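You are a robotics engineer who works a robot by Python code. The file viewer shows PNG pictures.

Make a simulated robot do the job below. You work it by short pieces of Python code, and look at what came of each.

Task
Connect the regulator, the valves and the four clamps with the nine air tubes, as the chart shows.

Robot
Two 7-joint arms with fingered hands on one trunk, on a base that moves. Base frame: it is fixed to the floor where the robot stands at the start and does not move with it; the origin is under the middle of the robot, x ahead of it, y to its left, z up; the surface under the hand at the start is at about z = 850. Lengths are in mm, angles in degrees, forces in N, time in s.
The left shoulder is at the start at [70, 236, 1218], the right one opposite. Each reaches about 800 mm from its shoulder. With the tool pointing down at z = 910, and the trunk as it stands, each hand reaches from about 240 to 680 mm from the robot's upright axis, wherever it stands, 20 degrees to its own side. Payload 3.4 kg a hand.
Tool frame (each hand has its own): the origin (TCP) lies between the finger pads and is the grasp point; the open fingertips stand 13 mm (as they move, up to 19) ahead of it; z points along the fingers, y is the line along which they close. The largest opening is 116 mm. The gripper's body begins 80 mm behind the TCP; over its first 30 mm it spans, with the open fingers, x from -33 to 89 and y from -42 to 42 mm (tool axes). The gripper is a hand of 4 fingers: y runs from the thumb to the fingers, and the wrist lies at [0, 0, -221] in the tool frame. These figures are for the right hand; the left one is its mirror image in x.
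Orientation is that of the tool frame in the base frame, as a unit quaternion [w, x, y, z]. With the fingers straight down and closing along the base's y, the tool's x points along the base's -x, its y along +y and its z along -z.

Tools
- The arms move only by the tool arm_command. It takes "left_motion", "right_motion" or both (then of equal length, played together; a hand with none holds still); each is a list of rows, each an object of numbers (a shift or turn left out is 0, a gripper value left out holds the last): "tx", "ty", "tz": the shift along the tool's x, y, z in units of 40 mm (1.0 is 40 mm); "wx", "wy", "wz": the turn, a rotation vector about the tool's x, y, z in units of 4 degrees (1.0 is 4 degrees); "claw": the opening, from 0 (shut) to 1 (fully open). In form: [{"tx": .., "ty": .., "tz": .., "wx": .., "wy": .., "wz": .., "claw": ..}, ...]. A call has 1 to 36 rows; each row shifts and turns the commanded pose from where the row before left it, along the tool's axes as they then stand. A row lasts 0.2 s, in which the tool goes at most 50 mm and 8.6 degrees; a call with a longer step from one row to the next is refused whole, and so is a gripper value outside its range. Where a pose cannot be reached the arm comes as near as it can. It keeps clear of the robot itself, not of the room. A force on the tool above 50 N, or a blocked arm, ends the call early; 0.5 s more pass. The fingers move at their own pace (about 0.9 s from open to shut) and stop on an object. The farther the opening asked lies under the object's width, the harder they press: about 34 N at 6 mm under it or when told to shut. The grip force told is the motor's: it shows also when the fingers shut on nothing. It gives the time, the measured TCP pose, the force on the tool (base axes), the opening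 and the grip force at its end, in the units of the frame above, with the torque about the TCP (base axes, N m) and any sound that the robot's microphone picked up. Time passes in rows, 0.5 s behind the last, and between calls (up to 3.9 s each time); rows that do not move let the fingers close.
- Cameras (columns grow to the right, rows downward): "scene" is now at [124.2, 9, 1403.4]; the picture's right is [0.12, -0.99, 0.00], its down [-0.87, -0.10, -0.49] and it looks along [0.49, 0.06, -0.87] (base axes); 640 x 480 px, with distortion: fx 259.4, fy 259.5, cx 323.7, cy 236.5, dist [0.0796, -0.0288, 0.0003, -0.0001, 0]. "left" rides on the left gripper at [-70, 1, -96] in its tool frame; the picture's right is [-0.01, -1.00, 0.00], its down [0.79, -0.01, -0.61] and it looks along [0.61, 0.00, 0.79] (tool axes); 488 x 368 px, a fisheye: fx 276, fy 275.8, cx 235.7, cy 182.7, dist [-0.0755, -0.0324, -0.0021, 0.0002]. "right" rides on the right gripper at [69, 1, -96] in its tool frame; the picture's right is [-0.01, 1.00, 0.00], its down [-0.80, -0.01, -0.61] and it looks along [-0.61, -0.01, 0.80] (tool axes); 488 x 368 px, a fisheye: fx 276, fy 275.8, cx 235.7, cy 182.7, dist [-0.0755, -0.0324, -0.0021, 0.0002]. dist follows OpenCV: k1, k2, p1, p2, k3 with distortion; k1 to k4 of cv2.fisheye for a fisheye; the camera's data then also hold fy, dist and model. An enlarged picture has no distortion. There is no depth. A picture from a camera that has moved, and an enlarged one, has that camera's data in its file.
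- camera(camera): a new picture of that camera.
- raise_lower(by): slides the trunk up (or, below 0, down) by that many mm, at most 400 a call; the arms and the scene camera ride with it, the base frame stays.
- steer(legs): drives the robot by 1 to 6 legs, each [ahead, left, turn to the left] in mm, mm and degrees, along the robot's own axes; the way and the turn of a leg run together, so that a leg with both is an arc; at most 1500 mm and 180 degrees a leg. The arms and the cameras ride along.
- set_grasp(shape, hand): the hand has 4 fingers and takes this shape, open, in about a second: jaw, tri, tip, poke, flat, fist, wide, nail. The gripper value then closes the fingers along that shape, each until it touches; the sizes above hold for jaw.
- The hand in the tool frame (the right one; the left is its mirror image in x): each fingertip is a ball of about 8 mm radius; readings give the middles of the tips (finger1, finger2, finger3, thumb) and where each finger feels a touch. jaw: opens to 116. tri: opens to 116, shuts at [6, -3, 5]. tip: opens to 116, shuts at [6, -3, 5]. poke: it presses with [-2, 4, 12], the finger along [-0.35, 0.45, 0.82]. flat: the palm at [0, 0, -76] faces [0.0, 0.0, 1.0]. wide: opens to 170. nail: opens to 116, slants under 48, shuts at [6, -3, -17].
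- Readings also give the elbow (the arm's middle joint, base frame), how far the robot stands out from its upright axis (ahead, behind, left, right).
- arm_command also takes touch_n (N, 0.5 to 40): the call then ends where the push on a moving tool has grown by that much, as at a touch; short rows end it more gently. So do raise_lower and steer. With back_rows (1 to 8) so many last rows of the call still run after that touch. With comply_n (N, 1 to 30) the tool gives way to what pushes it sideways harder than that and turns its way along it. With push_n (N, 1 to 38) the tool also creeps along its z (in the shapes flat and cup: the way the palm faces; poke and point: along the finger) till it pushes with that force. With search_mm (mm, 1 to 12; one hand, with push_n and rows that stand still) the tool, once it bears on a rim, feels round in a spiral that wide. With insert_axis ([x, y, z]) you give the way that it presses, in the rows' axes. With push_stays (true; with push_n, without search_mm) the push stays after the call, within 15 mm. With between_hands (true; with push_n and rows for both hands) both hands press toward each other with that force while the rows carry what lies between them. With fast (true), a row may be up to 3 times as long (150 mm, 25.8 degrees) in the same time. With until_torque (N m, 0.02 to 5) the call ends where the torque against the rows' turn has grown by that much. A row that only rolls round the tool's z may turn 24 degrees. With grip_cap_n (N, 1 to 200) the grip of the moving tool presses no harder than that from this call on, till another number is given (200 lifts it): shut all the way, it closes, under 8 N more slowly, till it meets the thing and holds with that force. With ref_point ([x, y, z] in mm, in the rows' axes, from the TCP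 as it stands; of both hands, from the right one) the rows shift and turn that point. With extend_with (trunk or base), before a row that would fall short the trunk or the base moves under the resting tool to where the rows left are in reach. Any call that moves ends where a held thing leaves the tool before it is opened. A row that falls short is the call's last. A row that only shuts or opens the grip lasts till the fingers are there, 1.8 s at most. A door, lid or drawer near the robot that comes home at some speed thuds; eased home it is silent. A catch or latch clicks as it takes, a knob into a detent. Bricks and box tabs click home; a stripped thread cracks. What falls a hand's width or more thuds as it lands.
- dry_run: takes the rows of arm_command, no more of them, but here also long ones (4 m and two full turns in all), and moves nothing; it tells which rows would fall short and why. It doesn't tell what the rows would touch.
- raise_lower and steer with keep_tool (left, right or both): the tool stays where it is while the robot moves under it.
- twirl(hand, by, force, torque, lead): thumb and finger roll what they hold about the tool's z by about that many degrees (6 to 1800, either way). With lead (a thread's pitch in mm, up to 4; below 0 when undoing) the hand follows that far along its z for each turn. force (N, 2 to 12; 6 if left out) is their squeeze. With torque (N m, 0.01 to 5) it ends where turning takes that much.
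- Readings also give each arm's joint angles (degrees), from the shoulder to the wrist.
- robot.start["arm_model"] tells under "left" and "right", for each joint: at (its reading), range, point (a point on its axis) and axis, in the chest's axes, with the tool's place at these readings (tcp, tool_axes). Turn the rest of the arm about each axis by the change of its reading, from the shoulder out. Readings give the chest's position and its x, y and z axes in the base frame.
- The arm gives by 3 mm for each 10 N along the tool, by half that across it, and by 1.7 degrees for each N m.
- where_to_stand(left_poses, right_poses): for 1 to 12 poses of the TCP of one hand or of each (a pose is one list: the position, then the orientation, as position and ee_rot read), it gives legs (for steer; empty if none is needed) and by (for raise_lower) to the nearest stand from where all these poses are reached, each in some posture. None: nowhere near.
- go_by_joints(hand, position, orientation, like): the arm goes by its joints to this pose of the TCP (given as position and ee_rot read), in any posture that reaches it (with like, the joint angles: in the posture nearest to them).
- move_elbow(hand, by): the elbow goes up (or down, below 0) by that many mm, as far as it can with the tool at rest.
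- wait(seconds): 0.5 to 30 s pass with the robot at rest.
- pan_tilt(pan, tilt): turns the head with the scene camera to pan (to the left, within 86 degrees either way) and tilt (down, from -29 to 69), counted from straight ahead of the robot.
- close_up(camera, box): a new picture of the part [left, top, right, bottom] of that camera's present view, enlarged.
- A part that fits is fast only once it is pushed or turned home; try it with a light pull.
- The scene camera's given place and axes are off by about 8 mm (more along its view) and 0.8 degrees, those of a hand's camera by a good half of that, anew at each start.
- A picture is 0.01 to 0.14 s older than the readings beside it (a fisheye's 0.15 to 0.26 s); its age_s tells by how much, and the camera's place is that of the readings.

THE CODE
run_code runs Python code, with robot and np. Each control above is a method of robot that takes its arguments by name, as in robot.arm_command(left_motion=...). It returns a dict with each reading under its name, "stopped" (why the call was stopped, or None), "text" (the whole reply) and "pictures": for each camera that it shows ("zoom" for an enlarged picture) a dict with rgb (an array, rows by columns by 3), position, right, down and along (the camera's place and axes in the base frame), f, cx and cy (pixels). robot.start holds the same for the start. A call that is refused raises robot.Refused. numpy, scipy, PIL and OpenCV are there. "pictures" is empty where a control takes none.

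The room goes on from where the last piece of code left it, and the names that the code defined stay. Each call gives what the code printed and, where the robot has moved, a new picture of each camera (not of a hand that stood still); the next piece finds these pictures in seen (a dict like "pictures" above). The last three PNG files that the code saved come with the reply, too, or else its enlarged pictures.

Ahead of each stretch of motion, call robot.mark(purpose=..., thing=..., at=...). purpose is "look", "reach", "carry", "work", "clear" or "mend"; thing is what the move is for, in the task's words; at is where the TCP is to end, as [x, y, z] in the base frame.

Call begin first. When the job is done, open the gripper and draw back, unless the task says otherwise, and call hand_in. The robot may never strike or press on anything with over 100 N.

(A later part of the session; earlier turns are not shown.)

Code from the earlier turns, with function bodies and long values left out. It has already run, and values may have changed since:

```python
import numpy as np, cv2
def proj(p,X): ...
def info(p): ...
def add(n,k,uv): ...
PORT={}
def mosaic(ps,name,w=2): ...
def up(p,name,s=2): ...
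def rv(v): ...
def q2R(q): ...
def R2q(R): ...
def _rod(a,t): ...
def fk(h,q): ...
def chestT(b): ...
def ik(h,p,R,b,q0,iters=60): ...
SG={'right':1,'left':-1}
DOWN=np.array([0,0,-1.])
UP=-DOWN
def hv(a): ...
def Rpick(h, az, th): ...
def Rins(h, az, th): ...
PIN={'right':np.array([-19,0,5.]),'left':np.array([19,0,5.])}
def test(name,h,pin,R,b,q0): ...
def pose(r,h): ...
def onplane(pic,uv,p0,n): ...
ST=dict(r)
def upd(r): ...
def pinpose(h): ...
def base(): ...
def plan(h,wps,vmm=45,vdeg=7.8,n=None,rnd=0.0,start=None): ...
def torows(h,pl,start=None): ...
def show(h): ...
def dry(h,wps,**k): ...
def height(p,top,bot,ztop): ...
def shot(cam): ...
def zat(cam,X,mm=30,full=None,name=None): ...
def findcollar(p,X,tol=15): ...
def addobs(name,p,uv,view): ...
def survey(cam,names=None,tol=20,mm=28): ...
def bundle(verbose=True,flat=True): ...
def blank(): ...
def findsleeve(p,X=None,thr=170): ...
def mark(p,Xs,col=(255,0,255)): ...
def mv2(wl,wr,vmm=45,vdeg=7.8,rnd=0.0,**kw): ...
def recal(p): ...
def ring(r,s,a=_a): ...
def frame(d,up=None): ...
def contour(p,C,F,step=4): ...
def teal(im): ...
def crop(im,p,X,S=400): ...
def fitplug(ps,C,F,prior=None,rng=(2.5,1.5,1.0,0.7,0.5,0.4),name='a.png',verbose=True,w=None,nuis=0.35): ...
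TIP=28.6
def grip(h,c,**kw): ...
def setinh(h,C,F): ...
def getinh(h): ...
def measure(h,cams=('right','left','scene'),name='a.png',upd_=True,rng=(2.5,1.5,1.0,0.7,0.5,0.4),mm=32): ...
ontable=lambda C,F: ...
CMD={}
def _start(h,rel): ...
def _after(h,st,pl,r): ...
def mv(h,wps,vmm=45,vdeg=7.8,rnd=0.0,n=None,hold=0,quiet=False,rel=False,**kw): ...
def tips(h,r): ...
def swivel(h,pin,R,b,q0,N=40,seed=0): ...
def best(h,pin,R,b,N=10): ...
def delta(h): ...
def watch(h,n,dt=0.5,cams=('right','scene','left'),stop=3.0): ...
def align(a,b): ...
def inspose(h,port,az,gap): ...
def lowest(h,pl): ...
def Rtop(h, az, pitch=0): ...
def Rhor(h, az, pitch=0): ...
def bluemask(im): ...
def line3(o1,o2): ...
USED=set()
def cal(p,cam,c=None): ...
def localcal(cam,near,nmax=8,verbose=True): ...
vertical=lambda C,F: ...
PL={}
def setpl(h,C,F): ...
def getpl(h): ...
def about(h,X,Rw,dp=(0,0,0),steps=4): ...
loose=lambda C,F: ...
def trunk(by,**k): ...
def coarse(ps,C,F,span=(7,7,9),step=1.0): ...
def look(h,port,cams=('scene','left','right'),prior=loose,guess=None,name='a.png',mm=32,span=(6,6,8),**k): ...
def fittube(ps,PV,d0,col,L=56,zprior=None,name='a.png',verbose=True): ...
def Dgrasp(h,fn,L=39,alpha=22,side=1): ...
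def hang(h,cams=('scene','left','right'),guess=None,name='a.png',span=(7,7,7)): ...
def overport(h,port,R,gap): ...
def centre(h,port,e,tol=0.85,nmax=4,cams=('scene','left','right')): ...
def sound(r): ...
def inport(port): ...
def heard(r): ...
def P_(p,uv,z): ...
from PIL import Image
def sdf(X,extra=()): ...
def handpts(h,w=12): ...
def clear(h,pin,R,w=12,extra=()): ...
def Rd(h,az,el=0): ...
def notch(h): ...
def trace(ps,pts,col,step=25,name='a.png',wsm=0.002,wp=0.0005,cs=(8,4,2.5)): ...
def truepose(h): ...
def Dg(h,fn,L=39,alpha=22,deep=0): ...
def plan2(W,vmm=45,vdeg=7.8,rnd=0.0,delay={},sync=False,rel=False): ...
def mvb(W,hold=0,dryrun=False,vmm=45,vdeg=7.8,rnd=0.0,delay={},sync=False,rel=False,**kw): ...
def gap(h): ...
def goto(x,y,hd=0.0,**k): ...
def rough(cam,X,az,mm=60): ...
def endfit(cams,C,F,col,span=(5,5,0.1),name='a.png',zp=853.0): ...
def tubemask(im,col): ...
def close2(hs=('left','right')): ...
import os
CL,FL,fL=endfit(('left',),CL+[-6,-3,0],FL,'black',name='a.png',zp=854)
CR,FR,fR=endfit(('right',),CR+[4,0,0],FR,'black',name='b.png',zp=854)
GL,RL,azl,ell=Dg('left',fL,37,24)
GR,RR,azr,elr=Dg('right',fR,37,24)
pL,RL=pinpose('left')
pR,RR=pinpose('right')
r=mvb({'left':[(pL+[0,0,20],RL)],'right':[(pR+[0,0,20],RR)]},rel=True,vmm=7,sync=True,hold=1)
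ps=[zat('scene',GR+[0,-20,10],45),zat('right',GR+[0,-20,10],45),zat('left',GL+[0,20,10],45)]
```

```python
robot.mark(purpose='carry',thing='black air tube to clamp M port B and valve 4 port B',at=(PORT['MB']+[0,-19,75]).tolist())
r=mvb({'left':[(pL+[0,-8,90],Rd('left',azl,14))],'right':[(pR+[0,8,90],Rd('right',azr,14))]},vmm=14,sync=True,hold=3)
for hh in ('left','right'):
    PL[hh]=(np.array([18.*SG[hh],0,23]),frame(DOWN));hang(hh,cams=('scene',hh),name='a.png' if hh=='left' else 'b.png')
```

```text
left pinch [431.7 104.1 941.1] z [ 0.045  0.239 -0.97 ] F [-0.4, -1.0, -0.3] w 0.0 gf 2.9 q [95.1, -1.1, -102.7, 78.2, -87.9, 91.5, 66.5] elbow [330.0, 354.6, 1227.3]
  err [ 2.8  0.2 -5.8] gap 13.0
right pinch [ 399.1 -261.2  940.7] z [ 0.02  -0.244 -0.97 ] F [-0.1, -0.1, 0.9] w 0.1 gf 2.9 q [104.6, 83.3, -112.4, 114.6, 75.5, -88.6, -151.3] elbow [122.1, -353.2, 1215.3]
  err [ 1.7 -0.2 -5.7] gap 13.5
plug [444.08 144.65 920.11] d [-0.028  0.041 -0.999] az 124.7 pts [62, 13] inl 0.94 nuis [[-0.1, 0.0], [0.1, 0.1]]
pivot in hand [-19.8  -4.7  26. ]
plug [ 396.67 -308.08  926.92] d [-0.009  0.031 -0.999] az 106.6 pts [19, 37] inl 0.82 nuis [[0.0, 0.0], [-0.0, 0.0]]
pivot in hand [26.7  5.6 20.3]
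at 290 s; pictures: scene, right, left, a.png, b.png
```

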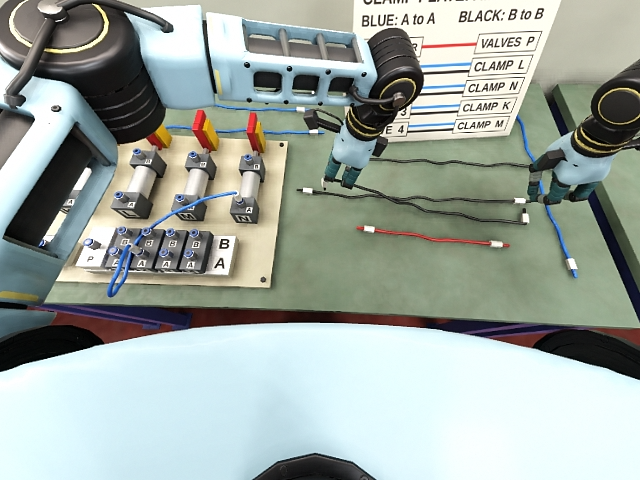

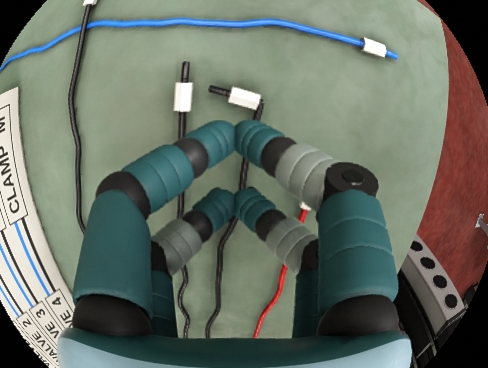

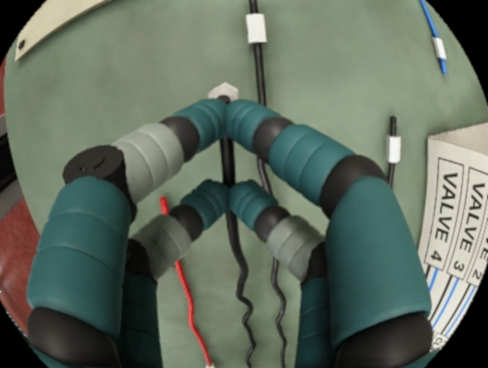

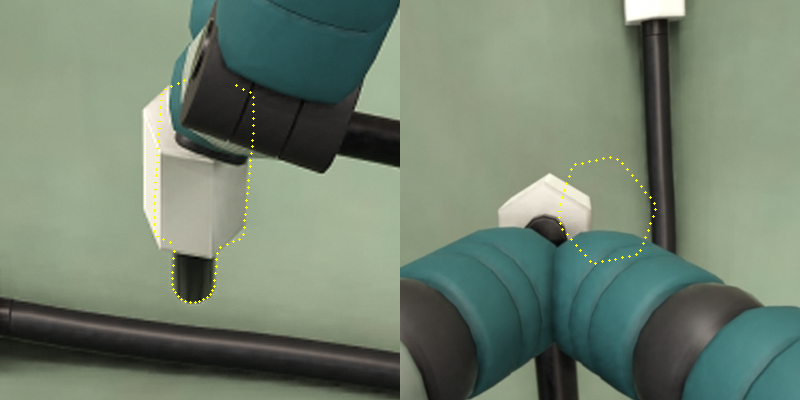

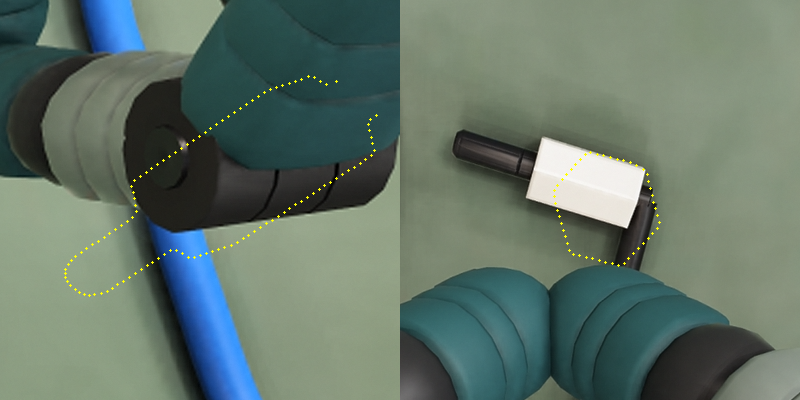

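```python
PL['left']=(np.array([-18.5,0.5,25]),frame(DOWN));C,F=hang('left',cams=('scene','left'),span=(2,2,4))
CR,FR=rough('right',(395,-308),5,40)
ps=[zat('right',CR+FR[:,2]*8,34)];CR,FR=fitplug(ps,coarse(ps,CR,FR,(4,4,.1)),FR,prior=ontable,nuis=0.5,name='b.png');PV=CR-14*FR[:,2]
fR=fittube([zat('right',PV+[3,22,0],45),zat('scene',PV+[3,22,0],45)],PV,np.array([0.2,1,-0.05]),'black',zprior=852.5,name='c.png')
```

```text
plug [436.09 144.22 931.32] d [-0.013  0.057 -0.998] az 103.2 pts [56, 12] inl 0.82 nuis [[-0.2, -0.0], [0.0, 0.2]]
pivot in hand [-20.3   3.2  14.6]
plug [ 396.59 -304.14  855.03] d [ 0.976 -0.218 -0.005] az -12.6 pts [162] inl 0.88 nuis [[-0.0, -0.2]]
tube [[383.1, -301.1, 855.1], [387.1, -282.6, 853.8], [390.2, -263.9, 852.7], [392.0, -248.0, 851.8]] cost -2.02
at 295 s; pictures: a.png, b.png, c.png
```

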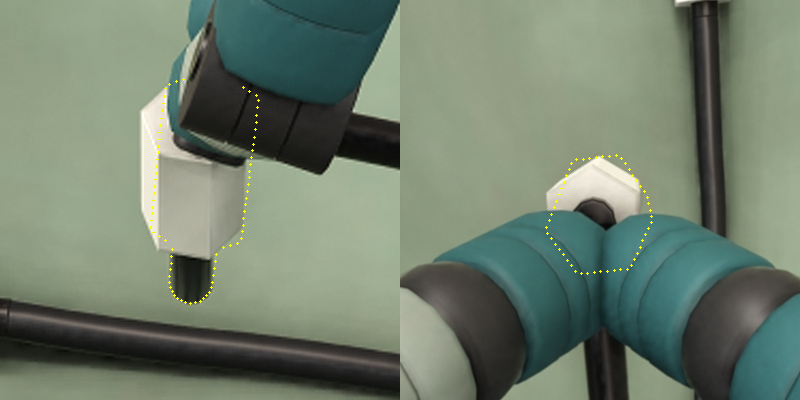

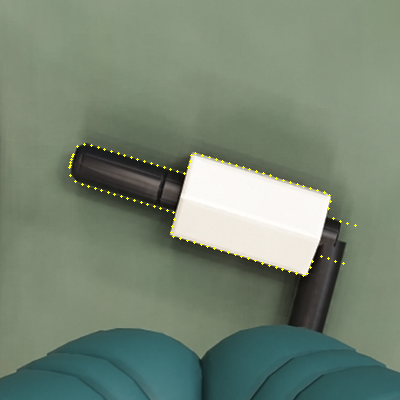

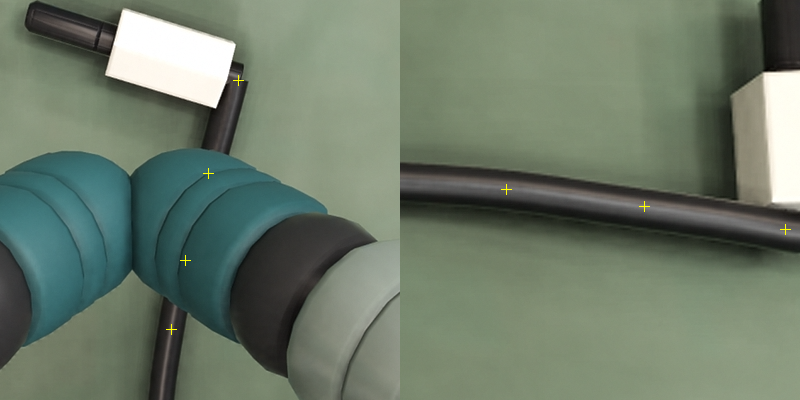

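```python
pL,RL=pinpose('left');RL2=Rd('left',azl,35);GL=np.array([pL[0]-2,pL[1],882.5])
GR,RR,azr,elr=Dg('right',fR,16,0);RR=Rd('right',azr,35);print(GR,azr)
robot.mark(purpose='mend',thing='black air tube, deeper grip at both ends',at=(GL-RL2@PIN['left']).tolist())
r=mvb({'left':[(GL+[0,0,12],RL2),(GL,RL2)],'right':[(GR-RR[:,2]*40,RR,0.11),(GR-RR[:,2]*22,RR)]},vmm=14,sync=True,rel=True)
p1=zat('left',GL+[7,37,0],40)
d=7.0/40
r=upd(robot.arm_command(left_motion=[{'claw':0.07},{'tz':d},{},{'claw':0.0}],grip_cap_n=12));CMD['left']=pose(ST,'left');show('left');print(gap('left'),r['left_fingertips'],r.get('left_touch'))
ps=[p1,zat('left',GL+[7,37,0],40),zat('scene',GL+[7,25,-10],45)]
mosaic([cv2.resize(q['rgb'],(int(q['rgb'].shape[1]*420/q['rgb'].shape[0]),420)) for q in ps],'a.png',3)
```

```text
[ 386.51672957 -285.53342208  854.03535896] -102.34989282882998
left pinch [429.2 106.2 884.3] z [ 0.109  0.562 -0.82 ] F [-0.2, 0.0, 0.0] w 0.0 gf 3.1 q [87.9, -21.8, -115.2, 55.2, -92.4, 100.3, 64.6] elbow [302.2, 260.3, 1187.9]
  err [-0.4  2.1  1.8] gap 13.0
right pinch [ 390.4 -273.1  873.2] z [-0.124 -0.56  -0.819] F [-0.9, 0.9, -0.4] w 12.8 gf 0.0 q [93.4, 66.6, -118.5, 108.7, 64.0, -95.5, -120.4] elbow [197.9, -323.5, 1204.0]
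  err [1.2 0.1 1.2] gap 29.7
left pinch [431.5 109.2 878.5] z [ 0.111  0.562 -0.82 ] F [0.8, 0.0, 0.0] w 0.0 gf 12.1 q [87.4, -21.2, -115.8, 55.6, -92.8, 99.6, 64.7] elbow [303.3, 264.1, 1183.9]
19.0 [[-19.2, 7.0, 7.3], [18.9, 9.9, 5.9], [18.6, -9.0, 7.5], [-19.5, -4.3, 5.5]] None
at 300 s; pictures: scene, right, left, a.png
```

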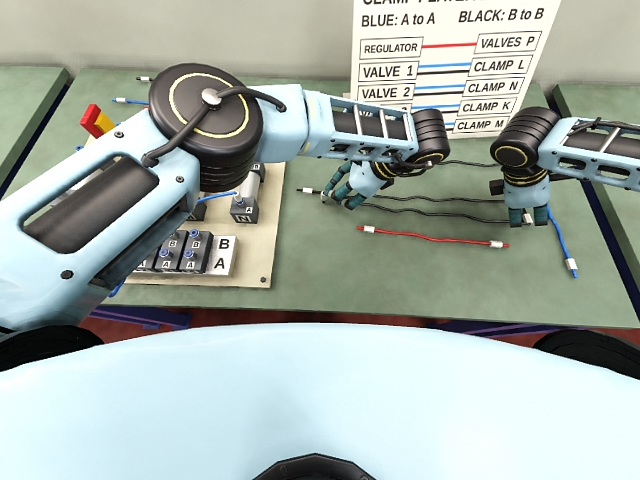

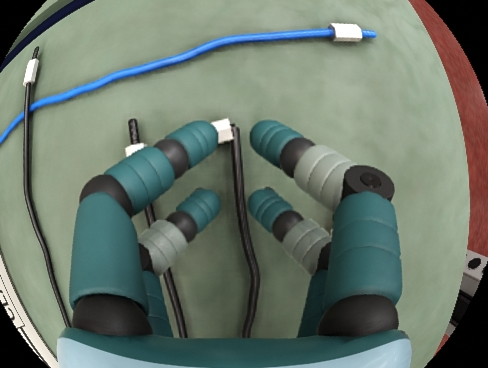

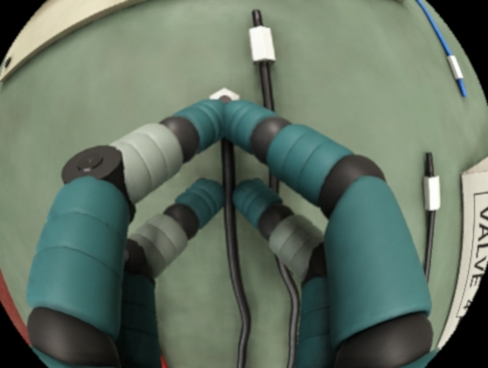

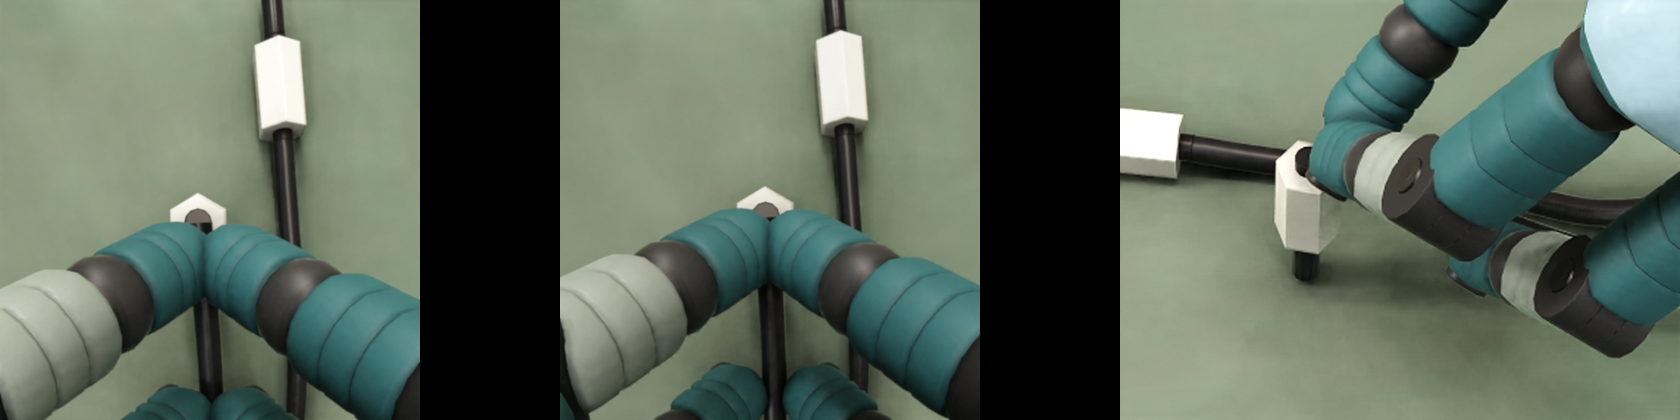

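```python
fR=fittube([zat('right',fR(22),45)],fR(0),fR(30)-fR(0),'black',zprior=852.5,name='b.png');GR=fR(16);GR[2]=855.8
r=mvb({'right':[(GR+[0,2,5],RR),(GR,RR)]},vmm=12,rel=True)
r=upd(robot.arm_command(right_motion=[{'claw':0.0}],grip_cap_n=3));print(gap('right'),r['right_ft_force'],r.get('right_touch'))
pR,_=pinpose('right');T=np.array([GR[0],GR[1]+2,888.])
r=mvb({'right':[(pR+[0,0,8],RR),(T+[0,0,7],RR),(T+[0,0,7.5],RR),(T,RR)]},vmm=11,rel=True,hold=1)
ps=[zat('right',T+[-3,-16,-10],40),zat('scene',T+[-3,-10,-10],45)]
mosaic([cv2.resize(q['rgb'],(int(q['rgb'].shape[1]*420/q['rgb'].shape[0]),420)) for q in ps],'a.png',2);print(gap('left'))
```

```text
tube [[383.2, -301.1, 855.1], [386.5, -282.5, 854.0], [388.9, -263.7, 852.8], [390.2, -247.7, 851.9]] cost -2.24
right pinch [ 385.5 -285.9  856. ] z [-0.124 -0.56  -0.819] F [1.0, 0.3, 1.0] w 12.9 gf 0.1 q [89.3, 67.2, -118.4, 106.8, 61.3, -92.1, -120.6] elbow [191.8, -327.7, 1203.0]
  err [-0.5 -0.5  0.2] gap 28.1
16.3 [0.4, 0.6, 6.4] [None, [-23.2, 10.2, 15.2], [-23.0, -11.6, 15.6], None]
right pinch [ 386.5 -285.3  885.2] z [-0.124 -0.56  -0.819] F [-0.3, 0.1, -0.4] w 0.0 gf 2.7 q [92.2, 69.6, -116.3, 109.6, 62.5, -96.3, -122.5] elbow [181.0, -335.9, 1209.4]
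  err [ 0.5 -1.9 -2.8] gap 16.3
18.9
at 309 s; pictures: scene, right, b.png, a.png
```

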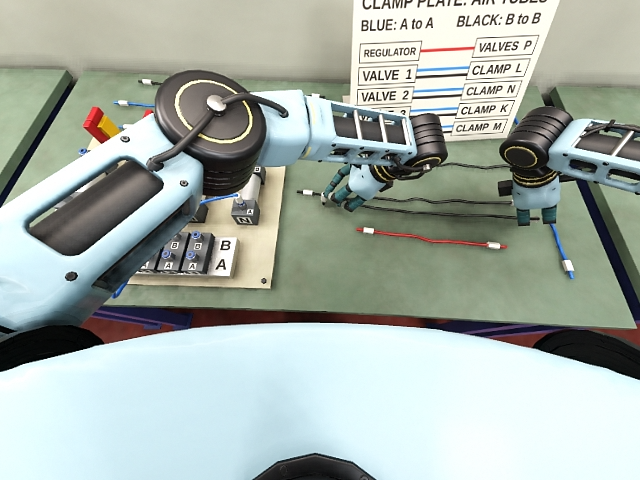

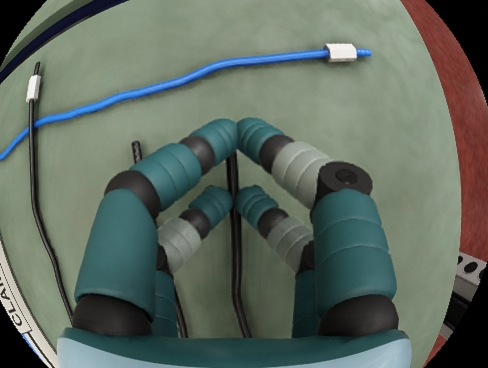

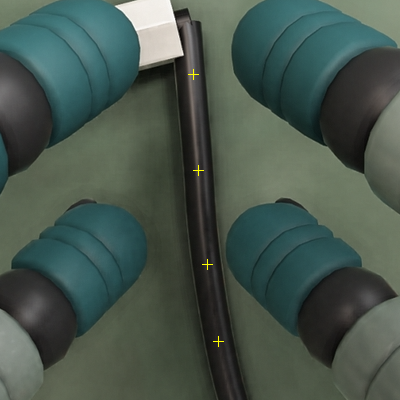

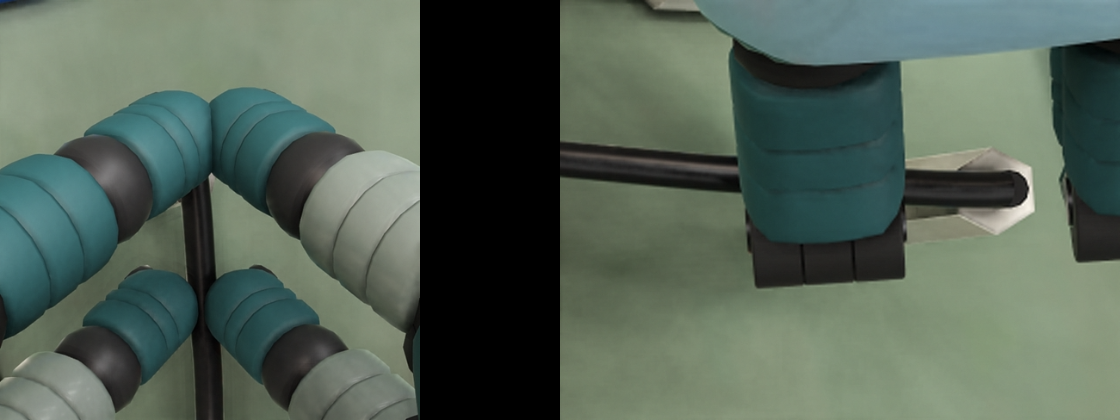

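```python
p0,R0=pose(ST,'right');PVg=pinpose('right')[0]+16*(hv(azr)*0.95+UP*0.3)
ps=[zat('scene',PVg+[0,8,-15],40),zat('right',PVg+[0,8,-15],40)]
ims=[]
for q in ps:
    im=mark(q,[PVg,PVg+25*DOWN,PVg+42.6*DOWN],(255,0,255))
    im=mark({**q,'rgb':im},[PVg+l*(DOWN*np.cos(0.6)-hv(azr)*np.sin(0.6)) for l in(25,42.6)],(255,255,0));ims.append(cv2.resize(im,(int(im.shape[1]*480/im.shape[0]),480)))
mosaic(ims,'a.png',2);print(PVg)
```

```text
[ 383.24597739 -300.18928271  890.02519901]
at 312 s; pictures: a.png
```

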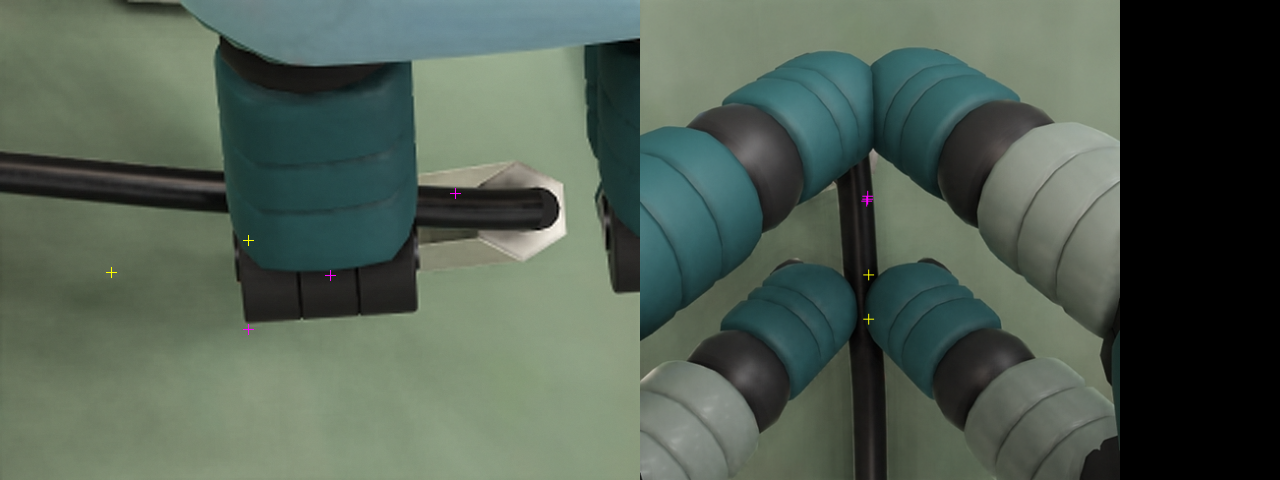

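```python
def whitemask(im):
    im=cv2.GaussianBlur(im,(0,0),1.0).astype(int);mn=im.min(2);mx=im.max(2);return ((mn>120)&(mx-mn<30)&(im[...,0]>=im[...,1]-4))
def coarse2(ps,C,F,span=(7,7,9),step=1.0):
    best=None
    for a in np.arange(0,60,10):
        Fa=F@rv([0,0,np.radians(a)]);g=np.stack(np.meshgrid(*[np.arange(-s,s+.01,step) for s in span],indexing='ij'),-1).reshape(-1,3);tot=np.zeros(len(g))
        for p in ps:
            if p is None: continue
            if 'G' not in p:
                pxmm=p['f']/((C-p['position'])@p['along']);im=cv2.GaussianBlur(np.sqrt(p['rgb'].astype(np.float32)+8),(0,0),max(1,0.35*pxmm))
                t=cv2.dilate(cv2.morphologyEx(teal(p['rgb']).astype(np.uint8),cv2.MORPH_OPEN,np.ones((5,5),np.uint8)),np.ones((7,7),np.uint8))
                p['G']=(cv2.Sobel(im,cv2.CV_32F,1,0)*pxmm/8,cv2.Sobel(im,cv2.CV_32F,0,1)*pxmm/8,t,pxmm,whitemask(p['rgb']))
            gx,gy,t,pxmm,wm=p['G'];k=contour(p,C,Fa,max(4,1.2*pxmm));H,W=t.shape;d=proj(p,C+g)-proj(p,C)
            def at(o): return np.clip(np.round(k[None,:,4]+d[:,1:]+o*k[None,:,6]),0,H-1).astype(int),np.clip(np.round(k[None,:,3]+d[:,:1]+o*k[None,:,5]),0,W-1).astype(int)
            V,U=at(0);s=np.linalg.norm(gx[V,U]*k[None,:,5,None]+gy[V,U]*k[None,:,6,None],axis=-1);s=np.minimum(s,1.6)
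            sl=k[None,:,7]==1;s=s+sl*0.8*(wm[at(-0.9*pxmm)].astype(float)-wm[at(0.9*pxmm)]);s[t[V,U]>0]=0.4
            tot+=s.mean(1)
        tot-=0.0006*(g**2).sum(1)
        if best is None or tot.max()>best[0]: best=(tot.max(),C+g[tot.argmax()],Fa)
    return best[1],best[2]
def hang(h,cams=('scene','left','right'),guess=None,name='a.png',span=(7,7,7)):
    C,F=guess or getpl(h)
    ps=[q for q in (zat(c,C+F[:,2]*8,34) for c in cams) if q is not None];C,F=coarse2(ps,C,F,span)
    C,F=fitplug(ps,C,F,prior=lambda C,F:F[:2,2]/0.03,nuis=0.5,name=name,rng=(2,1.5,1,0.7,0.5,0.4));setpl(h,C,F);print('pivot in hand',PL[h][0].round(1));return C,F
pR,_=pinpose('right')
r=mvb({'right':[(pR+[0,0,13],RR)]},vmm=11,rel=True,hold=3)
PL['right']=(np.array([5.,0,19]),frame(DOWN));C,F=hang('right',cams=('scene','right'),span=(6,6,6))
PL['left']=(np.array([-19.,1,17]),frame(DOWN));C2,F2=hang('left',cams=('scene','left'),span=(4,4,5),name='b.png')
```

```text
right pinch [ 386.  -285.3  899.7] z [-0.124 -0.56  -0.819] F [-0.1, 0.4, 0.2] w 0.0 gf 2.8 q [93.5, 70.8, -115.3, 111.1, 63.0, -98.2, -123.4] elbow [180.2, -335.3, 1213.3]
  err [-0.5  0.   1.5] gap 16.3
plug [ 380.69 -310.74  887.34] d [ 0.    -0.009 -1.   ] az -88.9 pts [102, 4] inl 0.92 nuis [[-0.1, -0.1], [0.1, -0.1]]
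pivot in hand [ 3.1 -0.2 22.5]
plug [440.08 145.13 878.  ] d [ 0.113  0.052 -0.992] az 25.0 pts [38, 31] inl 0.95 nuis [[0.2, 0.0], [-0.0, -0.2]]
pivot in hand [-18.2   0.2  18.7]
at 317 s; pictures: scene, right, a.png, b.png
```

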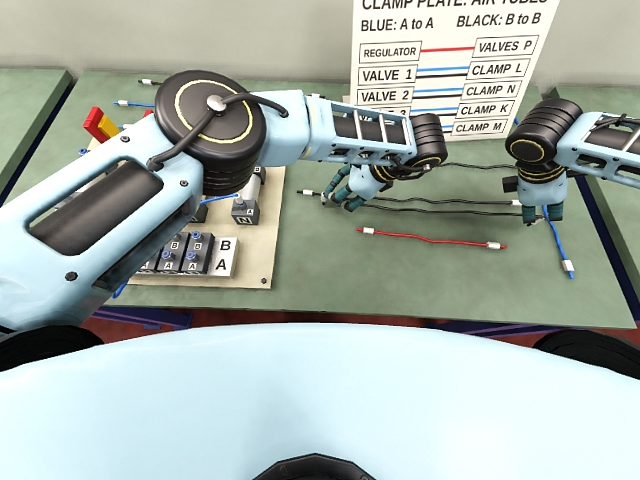

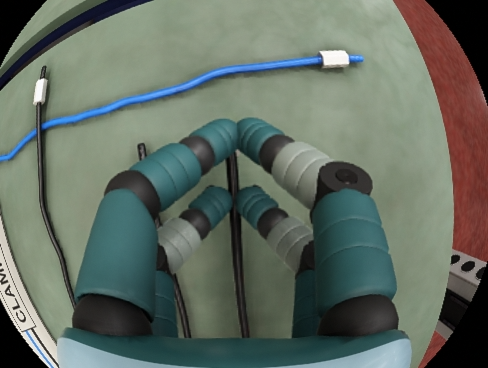

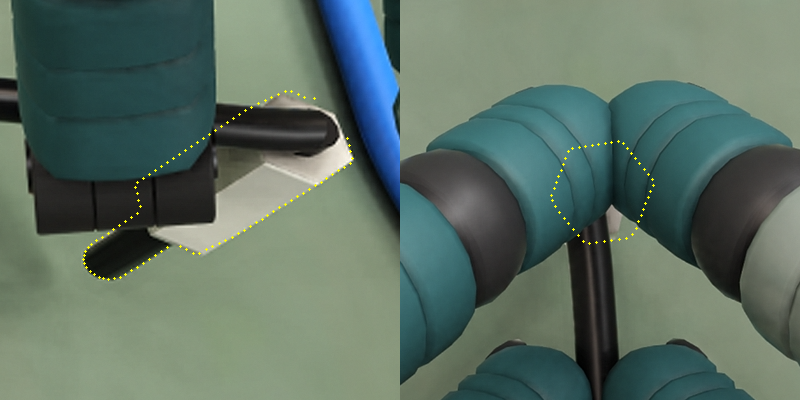

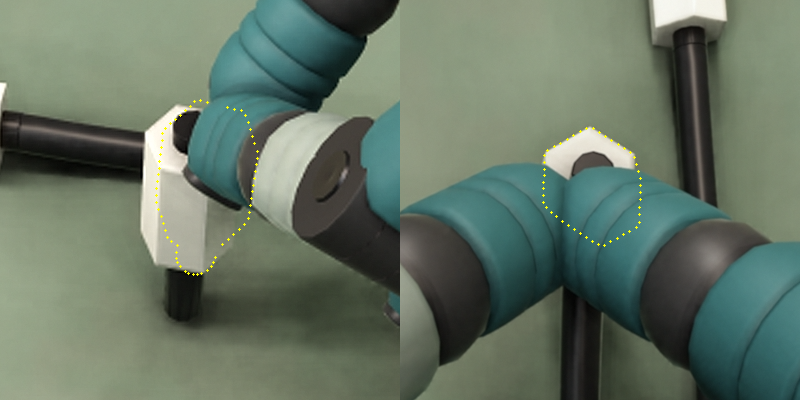

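```python
PVr=C-14*F[:,2];pR,_=pinpose('right');dz=PVr[2]-891.9+2.5
T=np.r_[PVr[:2]-37*hv(azr)[:2],883.4];Gn=T+3.0*RR[:,2];print(Gn,pR-[0,0,dz])
def rowto(p0,p1,R,**k):
    t=R.T@(np.array(p1)-p0)/40;return dict(tx=float(t[0]),ty=float(t[1]),tz=float(t[2]),**k)
A=pR-[0,0,dz]
r=upd(robot.arm_command(right_motion=[rowto(pR,A,RR),{},{'claw':0.07},rowto(A,Gn,RR),{},{'claw':0.0}],grip_cap_n=12));CMD['right']=pose(ST,'right');show('right');print(gap('right'),r['right_fingertips'])
up(zat('scene',PVr+[0,10,-25],45),'a.png',1)
```

```text
[ 388.233967   -276.15119373  880.94254387] [ 385.99697027 -285.34101529  887.78136445]
right pinch [ 387.7 -276.3  878.4] z [-0.124 -0.56  -0.819] F [-0.2, -0.1, -0.2] w 0.0 gf 12.3 q [90.7, 68.0, -115.8, 109.3, 62.6, -96.1, -120.9] elbow [185.9, -332.1, 1207.3]
11.7 [[18.6, 5.3, 5.4], [-19.2, 6.2, 4.0], [-18.8, -5.5, 4.2], [17.9, -6.2, 4.2]]
at 323 s; pictures: scene, right, a.png
```

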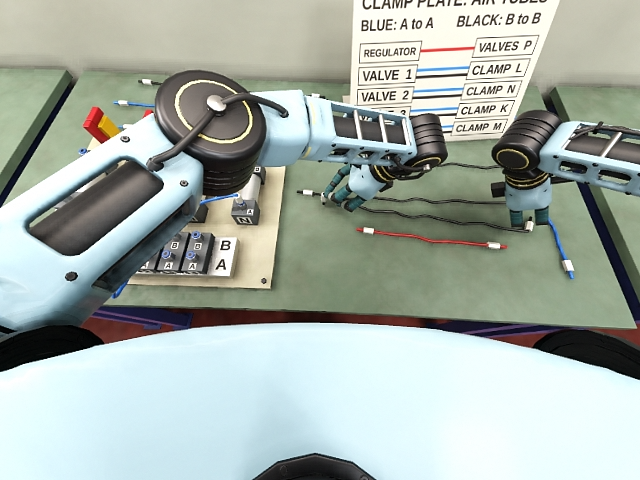

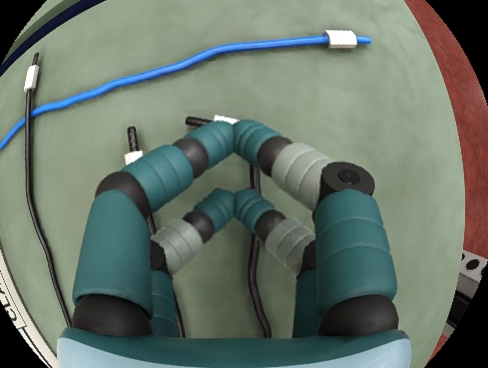

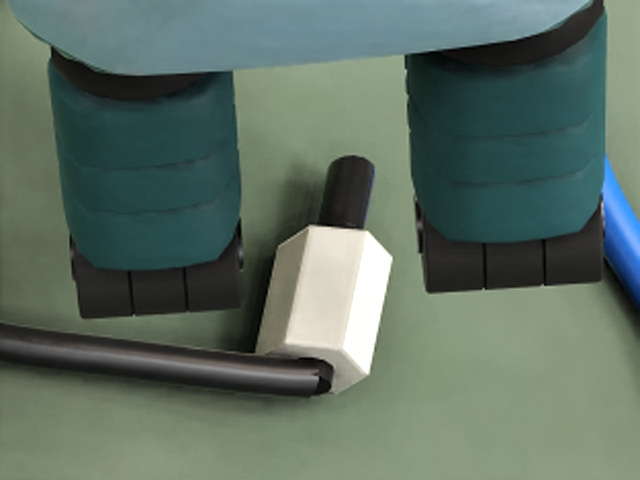

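```python
pL,RL=pinpose('left');pR,RR=pinpose('right')
RR2=Rd('right',-95,12)
robot.mark(purpose='mend',thing='black air tube, right end again',at=[385,-215,875])
r=mvb({'left':[(pL+[0,0,25],RL),(np.array([425,110,1085.]),Rd('left',85,25))],'right':[(pR+[0,0,45],RR,0.14),(np.array([385,-225,935.]),RR2)]},vmm=28,rnd=0.4,hold=3)
CR,FR=rough('right',(385,-262),-90,60)
up(zat('right',CR+[0,15,0],60),'a.png',1);up(zat('scene',CR+[0,25,10],70),'b.png',1);print(CR,FR[:,2])
```

```text
left pinch [ 425.5  110.5 1086.6] z [ 0.038  0.419 -0.907] F [-0.6, 1.2, -0.6] w 0.0 gf 12.3 q [115.8, -9.4, -104.7, 68.8, -69.2, 105.7, 66.4] elbow [299.2, 315.6, 1324.8]
  err [0.5 0.5 1.6] gap 18.9
right pinch [ 384.6 -225.5  934.4] z [-0.022 -0.212 -0.977] F [-0.5, 0.2, -0.6] w 15.8 gf 0.0 q [98.1, 81.5, -108.1, 118.7, 77.1, -89.1, -136.0] elbow [130.0, -352.1, 1219.8]
  err [-0.4 -0.5 -0.6] gap 30.8
[ 385.08247368 -252.05803379  856.        ] [-0.08553211 -0.99633541  0.        ]
at 326 s; pictures: scene, right, left, a.png, b.png
```

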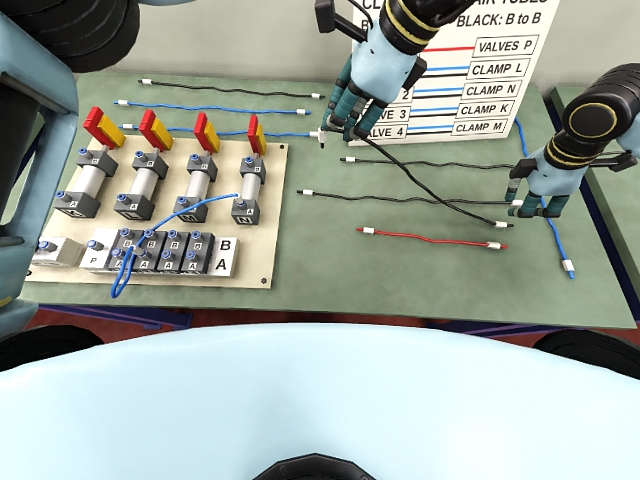

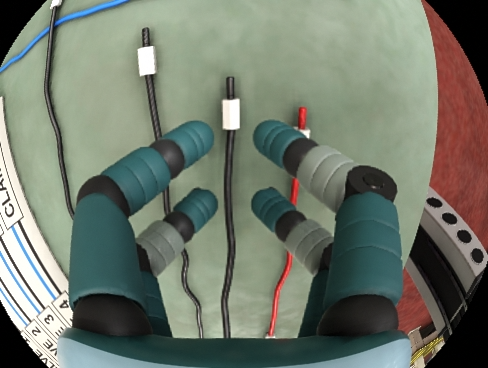

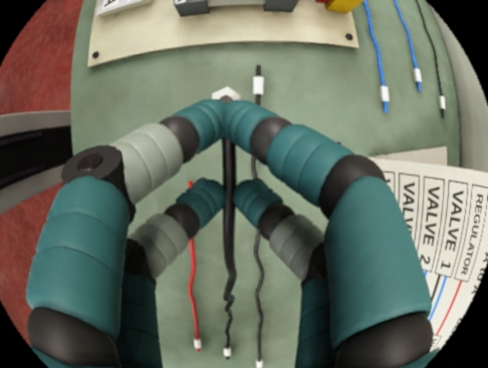

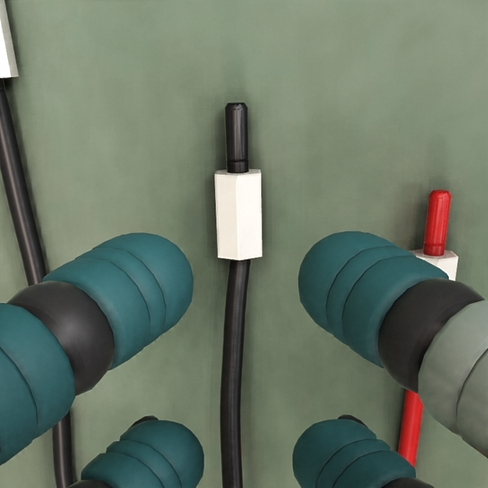

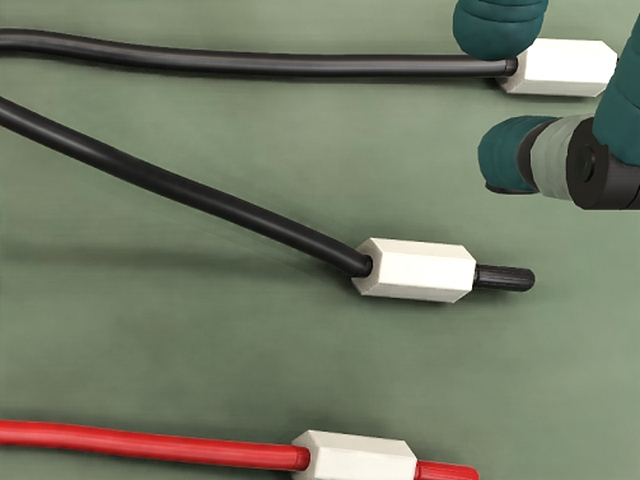

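```python
def fit1(cam,C,F,span=5):
    ps=[zat(cam,C+F[:,2]*8,34)];C=coarse(ps,C,F,(span,span,0.1));return fitplug(ps,C,F,prior=lambda C,F:np.array([(C[2]-855.8)/0.1,F[2,2]/0.03]),nuis=0.1,name='t.png',rng=(2.5,1.5,1,0.7,0.5,0.4),verbose=False)
def endfit2(h,C,F,col,slope=15,name='a.png',others=('scene',)):
    C,F=fit1(h,C,F);i1=np.array(Image.open('t.png'));PV=C-14*F[:,2];d0=-F[:,2]*np.cos(np.radians(slope))+UP*np.sin(np.radians(slope));ps=[zat(h,PV+d0*25,48)]
    for c in others:
        C2,F2=fit1(c,C,F);q=zat(c,PV+d0*25,48);q['position']=q['position']+(C-C2);ps.append(q);print(c,'offset',(C-C2).round(1))
    fn=fittube(ps,PV,d0,col,name='t.png');i2=np.array(Image.open('t.png'));os.remove('t.png')
    H=max(i1.shape[0],i2.shape[0]);im=np.hstack([np.pad(i,((0,H-i.shape[0]),(0,0),(0,0))) for i in(i1,i2)]);Image.fromarray(cv2.resize(im,None,fx=0.75,fy=0.75,interpolation=cv2.INTER_AREA)).save(name)
    return C,F,fn
CR,FR,fR=endfit2('right',CR,FR,'black')
GR,RR,azr,elr=Dg('right',fR,38,23,3);print(GR,azr,elr)
```

```text
scene offset [ 2.   1.9 -0. ]
tube [[386.7, -238.2, 856.3], [390.0, -221.0, 863.8], [392.5, -203.7, 871.1], [394.1, -188.9, 877.1]] cost -4.48
[ 392.50534641 -203.67293242  868.09577872] -99.60867071632336 0.04907159715326159
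at 331 s; pictures: a.png
```

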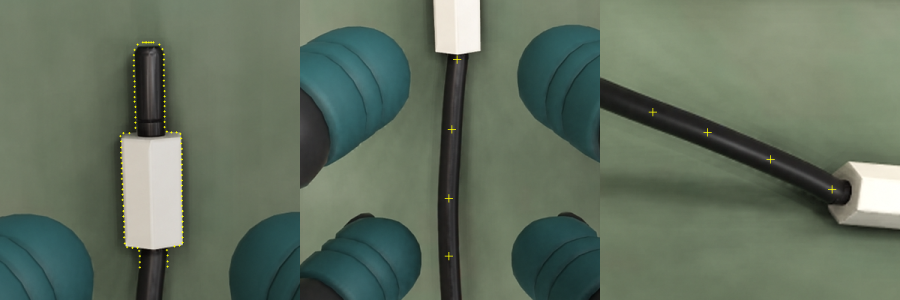

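```python
GR,RR,azr,elr=Dg('right',fR,38,28,3)
r=mvb({'right':[(GR-RR[:,2]*22,RR),(GR,RR)]},vmm=22,rel=True,rnd=0.3)
close2(('right',))
b=(-100,440,0,1200.)
qL=test('MB','left',PORT['MB']+[0,0,62]-38*hv(105),Rd('left',105),b,ST['left_joint angles'])
q=test('mid','right',np.array([230,150,1050.]),Rd('right',185),b,ST['right_joint angles'])
q=test('wait','right',np.array([290,260,1030.]),Rd('right',110),b,q)
q=test('4B','right',PORT['4B']+[0,0,62]-38*hv(95),Rd('right',95),b,q)
```

```text
right pinch [ 393.3 -202.9  870.6] z [-0.016 -0.087 -0.996] F [1.1, -0.3, 0.1] w 15.8 gf 0.0 q [89.6, 78.1, -110.6, 113.0, 77.6, -74.5, -132.5] elbow [144.7, -349.1, 1206.4]
  err [1.  1.  2.5] gap 30.8
right gap 17.9 [[19.4, 7.6, 6.9], [-19.0, 9.0, 6.9], [-19.7, -8.9, 7.7], [18.5, -4.7, 6.6]] [0.2, 0.3, 0.4]
MB             e=0.072 [  98  -12 -109   28  -68   85   53] elbow [ 213.  552. 1208.] wrist [ 492.  430. 1223.]
mid            e=0.000 [ 110   88  -92  139  104 -102  -43] elbow [   3.  -69. 1212.] wrist [ 207.  147. 1280.]
wait           e=0.000 [107  53 -97 123 103 -90  50] elbow [ 147.    2. 1252.] wrist [ 280.  276. 1260.]
4B             e=0.000 [ 102   30 -100  108   99  -84   71] elbow [ 213.   90. 1249.] wrist [ 312.  377. 1219.]
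at 336 s; pictures: scene, right
```

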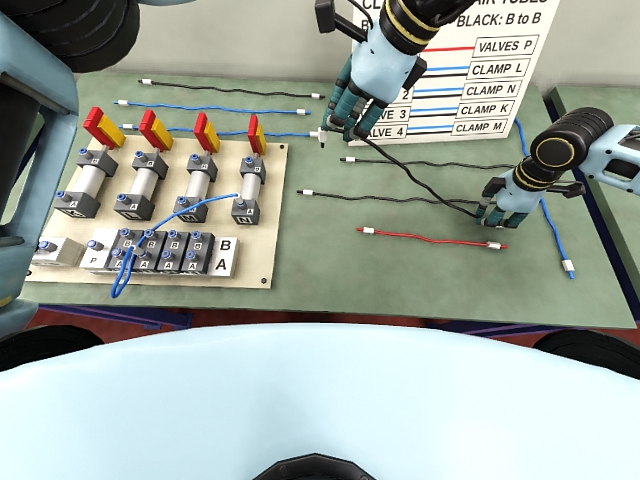

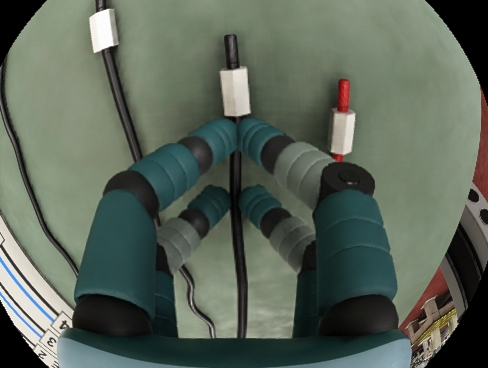

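```python
b=(-60,470,0,1215.)
qL=test('MB','left',PORT['MB']+[0,0,62]-38*hv(105),Rd('left',105),b,ST['left_joint angles'])
robot.mark(purpose='carry',thing='black air tube to clamp M port B and valve 4 port B',at=(PORT['MB']+[5,-18,75]).tolist())
pR,RR=pinpose('right')
r=mvb({'left':[(np.array([480,100,1060.]),Rd('left',95,8))],'right':[(pR+[0,5,70],Rd('right',250,5)),(np.array([330,-150,1030.]),Rd('right',200,5)),(np.array([305,-70,1050.]),Rd('right',155,5))]},rnd=0.6,sync=True)
r=goto(-60,470)
PL['left']=(np.array([-19.,1,15]),frame(DOWN));PL['right']=(np.array([19.,1,15]),frame(DOWN))
RL=Rd('left',105);GL=overport('left','MB',RL,14)
r=mvb({'left':[(GL+[0,0,30],RL),(GL,RL)],'right':[(np.array([290,265,1030.]),Rd('right',112))]},rnd=0.4,sync=True,hold=3)
```

```text
MB             e=0.001 [  95  -16 -106   27  -72   86   57] elbow [ 262.  602. 1231.] wrist [ 504.  418. 1222.]
left pinch [ 478.7  100.6 1061.1] z [-0.013  0.139 -0.99 ] F [0.6, 0.0, -0.8] w 0.0 gf 12.6 q [109.5, -2.4, -103.2, 64.1, -69.5, 93.7, 68.0] elbow [316.6, 346.6, 1297.6]
  err [-1.4  0.6  1.1] gap 18.9
right pinch [ 304.9  -69.7 1051.1] z [-0.081  0.03  -0.996] F [-1.4, -0.8, -0.3] w 0.1 gf 12.0 q [113.4, 72.0, -98.1, 140.0, 110.4, -93.7, 4.2] elbow [167.4, -336.9, 1256.7]
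  err [-0.1  0.4  1.1] gap 17.8
base (-61.6, 473.4, 0.2, 1216.4) gaps 18.9 17.8 None
left pinch [515.9 399.3 991.2] z [-0.001 -0.002 -1.   ] F [-0.3, -0.3, 0.3] w 0.0 gf 11.7 q [94.0, -20.7, -105.9, 18.6, -72.3, 87.9, 53.1] elbow [253.8, 585.3, 1223.0]
  err [ 1.8 -1.8 -0.7] gap 19.3
right pinch [ 289.9  264.1 1029.2] z [-0.003 -0.001 -1.   ] F [0.3, 0.1, -0.5] w 0.1 gf 12.0 q [111.7, 62.6, -102.7, 133.9, 101.7, -88.0, 47.9] elbow [152.7, 6.2, 1265.8]
  err [-0.1 -0.9 -0.8] gap 17.8
at 345 s; pictures: scene, right, left
```

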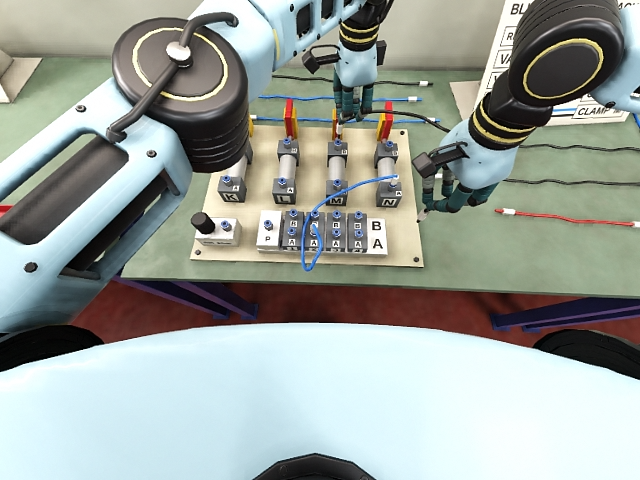

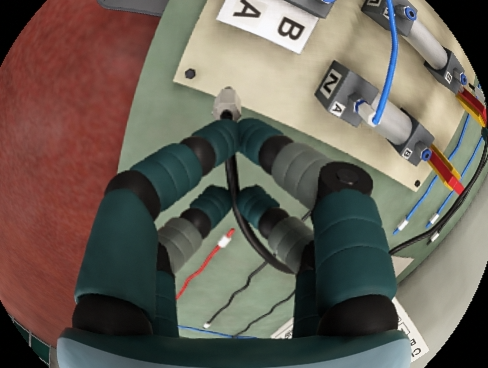

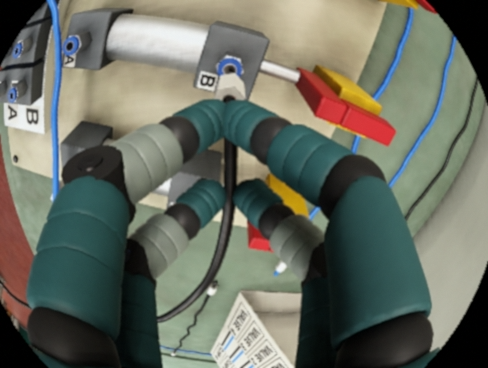

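```python
def look(h,port,cams=('scene','left','right'),prior=lambda C,F:F[:2,2]/0.04,guess=None,name='a.png',mm=32,span=(6,6,7),cal_=True,**k):
    C,F=guess or getpl(h)
    if cal_:
        for c in cams: localcal(c,PORT[port],5,False)
    ps=[q for q in (zat(c,C+F[:,2]*10,mm) for c in cams) if q is not None];C,F=coarse2(ps,C,F,span)
    C,F=fitplug(ps,C,F,prior=prior,nuis=0.15,name=name,rng=(2,1.5,1,0.7,0.5,0.4),**k);e=C+F[:,2]*TIP-PORT[port];setpl(h,C,F)
    print('tip-port',e.round(2),'pivot in hand',PL[h][0].round(1),'notch',notch(h).round(1));return C,F,e
C,F,e=look('left','MB',cams=('scene','left'))
```

```text
plug [504.57 436.82 967.95] d [ 0.012  0.002 -1.   ] az 8.5 pts [132, 47] inl 0.95 nuis [[-0.1, 0.0], [-0.0, 0.1]]
tip-port [ 1.58 -0.77 10.08] pivot in hand [-20.2   1.4  18.2] notch [-19.2   2.3   4.7]
at 348 s; pictures: a.png
```

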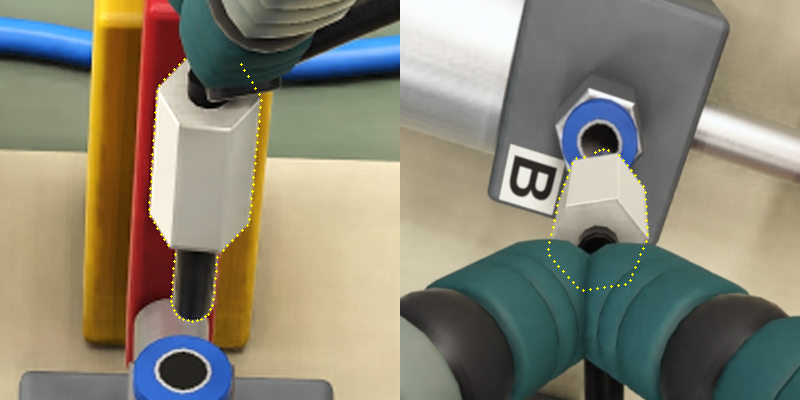

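```python
def align_(h,port,cams,e,tol=0.85,nmax=4,gapz=4.5):
    for i in range(nmax):
        if np.linalg.norm(e[:2])<tol: break
        p,R=pinpose(h);mv(h,[(p-[e[0]*.9,e[1]*.9,e[2]-gapz if abs(e[2]-gapz)>2 else 0],R)],n=1,hold=2,rel=True,quiet=True)
        C,F,e=look(h,port,cams,span=(3,3,4))
    return e
def enter(h,port,cams,e):
    r=trunk(-(e[2]+5.5),touch_n=8)
    C,F,e=look(h,port,cams,prior=loose,span=(3,3,5),name='b.png');tilt=np.degrees(np.arccos(-F[2,2]));print('tilt',tilt.round(1),'F',r[h+'_ft_force'])
    return e,(e[2]<-1.8 and np.linalg.norm(e[:2])<1.6 and tilt<7)
def push(h,port,cams,e):
    d=e[2]+16+max(PL[h][0][2]-11.5,0)+5.5
    r=upd(robot.raise_lower(by=-float(d),touch_n=22));print('pushed',round(d,1),'heard',r.get('heard'),r[h+'_ft_force'],r[h+'_fingertips'])
    for hh in CMD: CMD[hh]=pose(ST,hh)
    F=frame(DOWN,PL[h][1][:,0]);C,F,e=look(h,port,cams,prior=inport(port),guess=(PORT[port]+[0,0,TIP-15],F),span=(1,1,4),name='c.png')
    return r.get('heard'),e
def insert(h,port,cams,e,thing):
    robot.mark(purpose='work',thing=thing,at=(pose(ST,h)[0]-[0,0,e[2]+22]).tolist())
    e=align_(h,port,cams,e)
    if np.linalg.norm(e[:2])>1.1: print('not centred');return e
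    e,ok=enter(h,port,cams,e)
    if not ok: print('not entered');return e
    s,e=push(h,port,cams,e)
    if s and 'snap' in s: USED.add(port)
    return e
e=insert('left','MB',('scene','left'),e,'black air tube plug into clamp M port B')
```

```text
plug [503.47 437.7  961.9 ] d [ 0.008 -0.007 -1.   ] az -43.2 pts [133, 50] inl 0.97 nuis [[-0.0, 0.0], [-0.0, 0.0]]
tip-port [ 0.37 -0.15  4.03] pivot in hand [-19.8   1.7  19.7] notch [-19.2   2.3   4.7]
plug [503.07 437.77 955.29] d [ 0.037 -0.016 -0.999] az -22.8 pts [120, 45] inl 0.9 nuis [[-0.0, 0.0], [0.0, 0.0]]
tip-port [ 0.81 -0.31 -2.56] pivot in hand [-20.4   2.1  15.3] notch [-19.2   2.3   4.7]
tilt 2.3 F [0.1, 0.3, -0.4]
pushed 22.7 heard snap [0.8, -0.7, 9.9] [[-18.8, 7.7, 6.7], [18.4, 9.7, 6.8], [18.6, -9.0, 7.5], [-19.2, -2.0, 4.7]]
plug [502.89 438.31 941.43] d [ 0.041 -0.037 -0.998] az -42.3 pts [95, 41] inl 0.99 nuis [[-0.1, 0.0], [0.0, 0.1]]
tip-port [  0.73  -0.39 -16.4 ] pivot in hand [-19.9   1.7  10.9] notch [-19.    2.8   5.7]
at 361 s; pictures: scene, right, left, a.png, b.png, c.png
```

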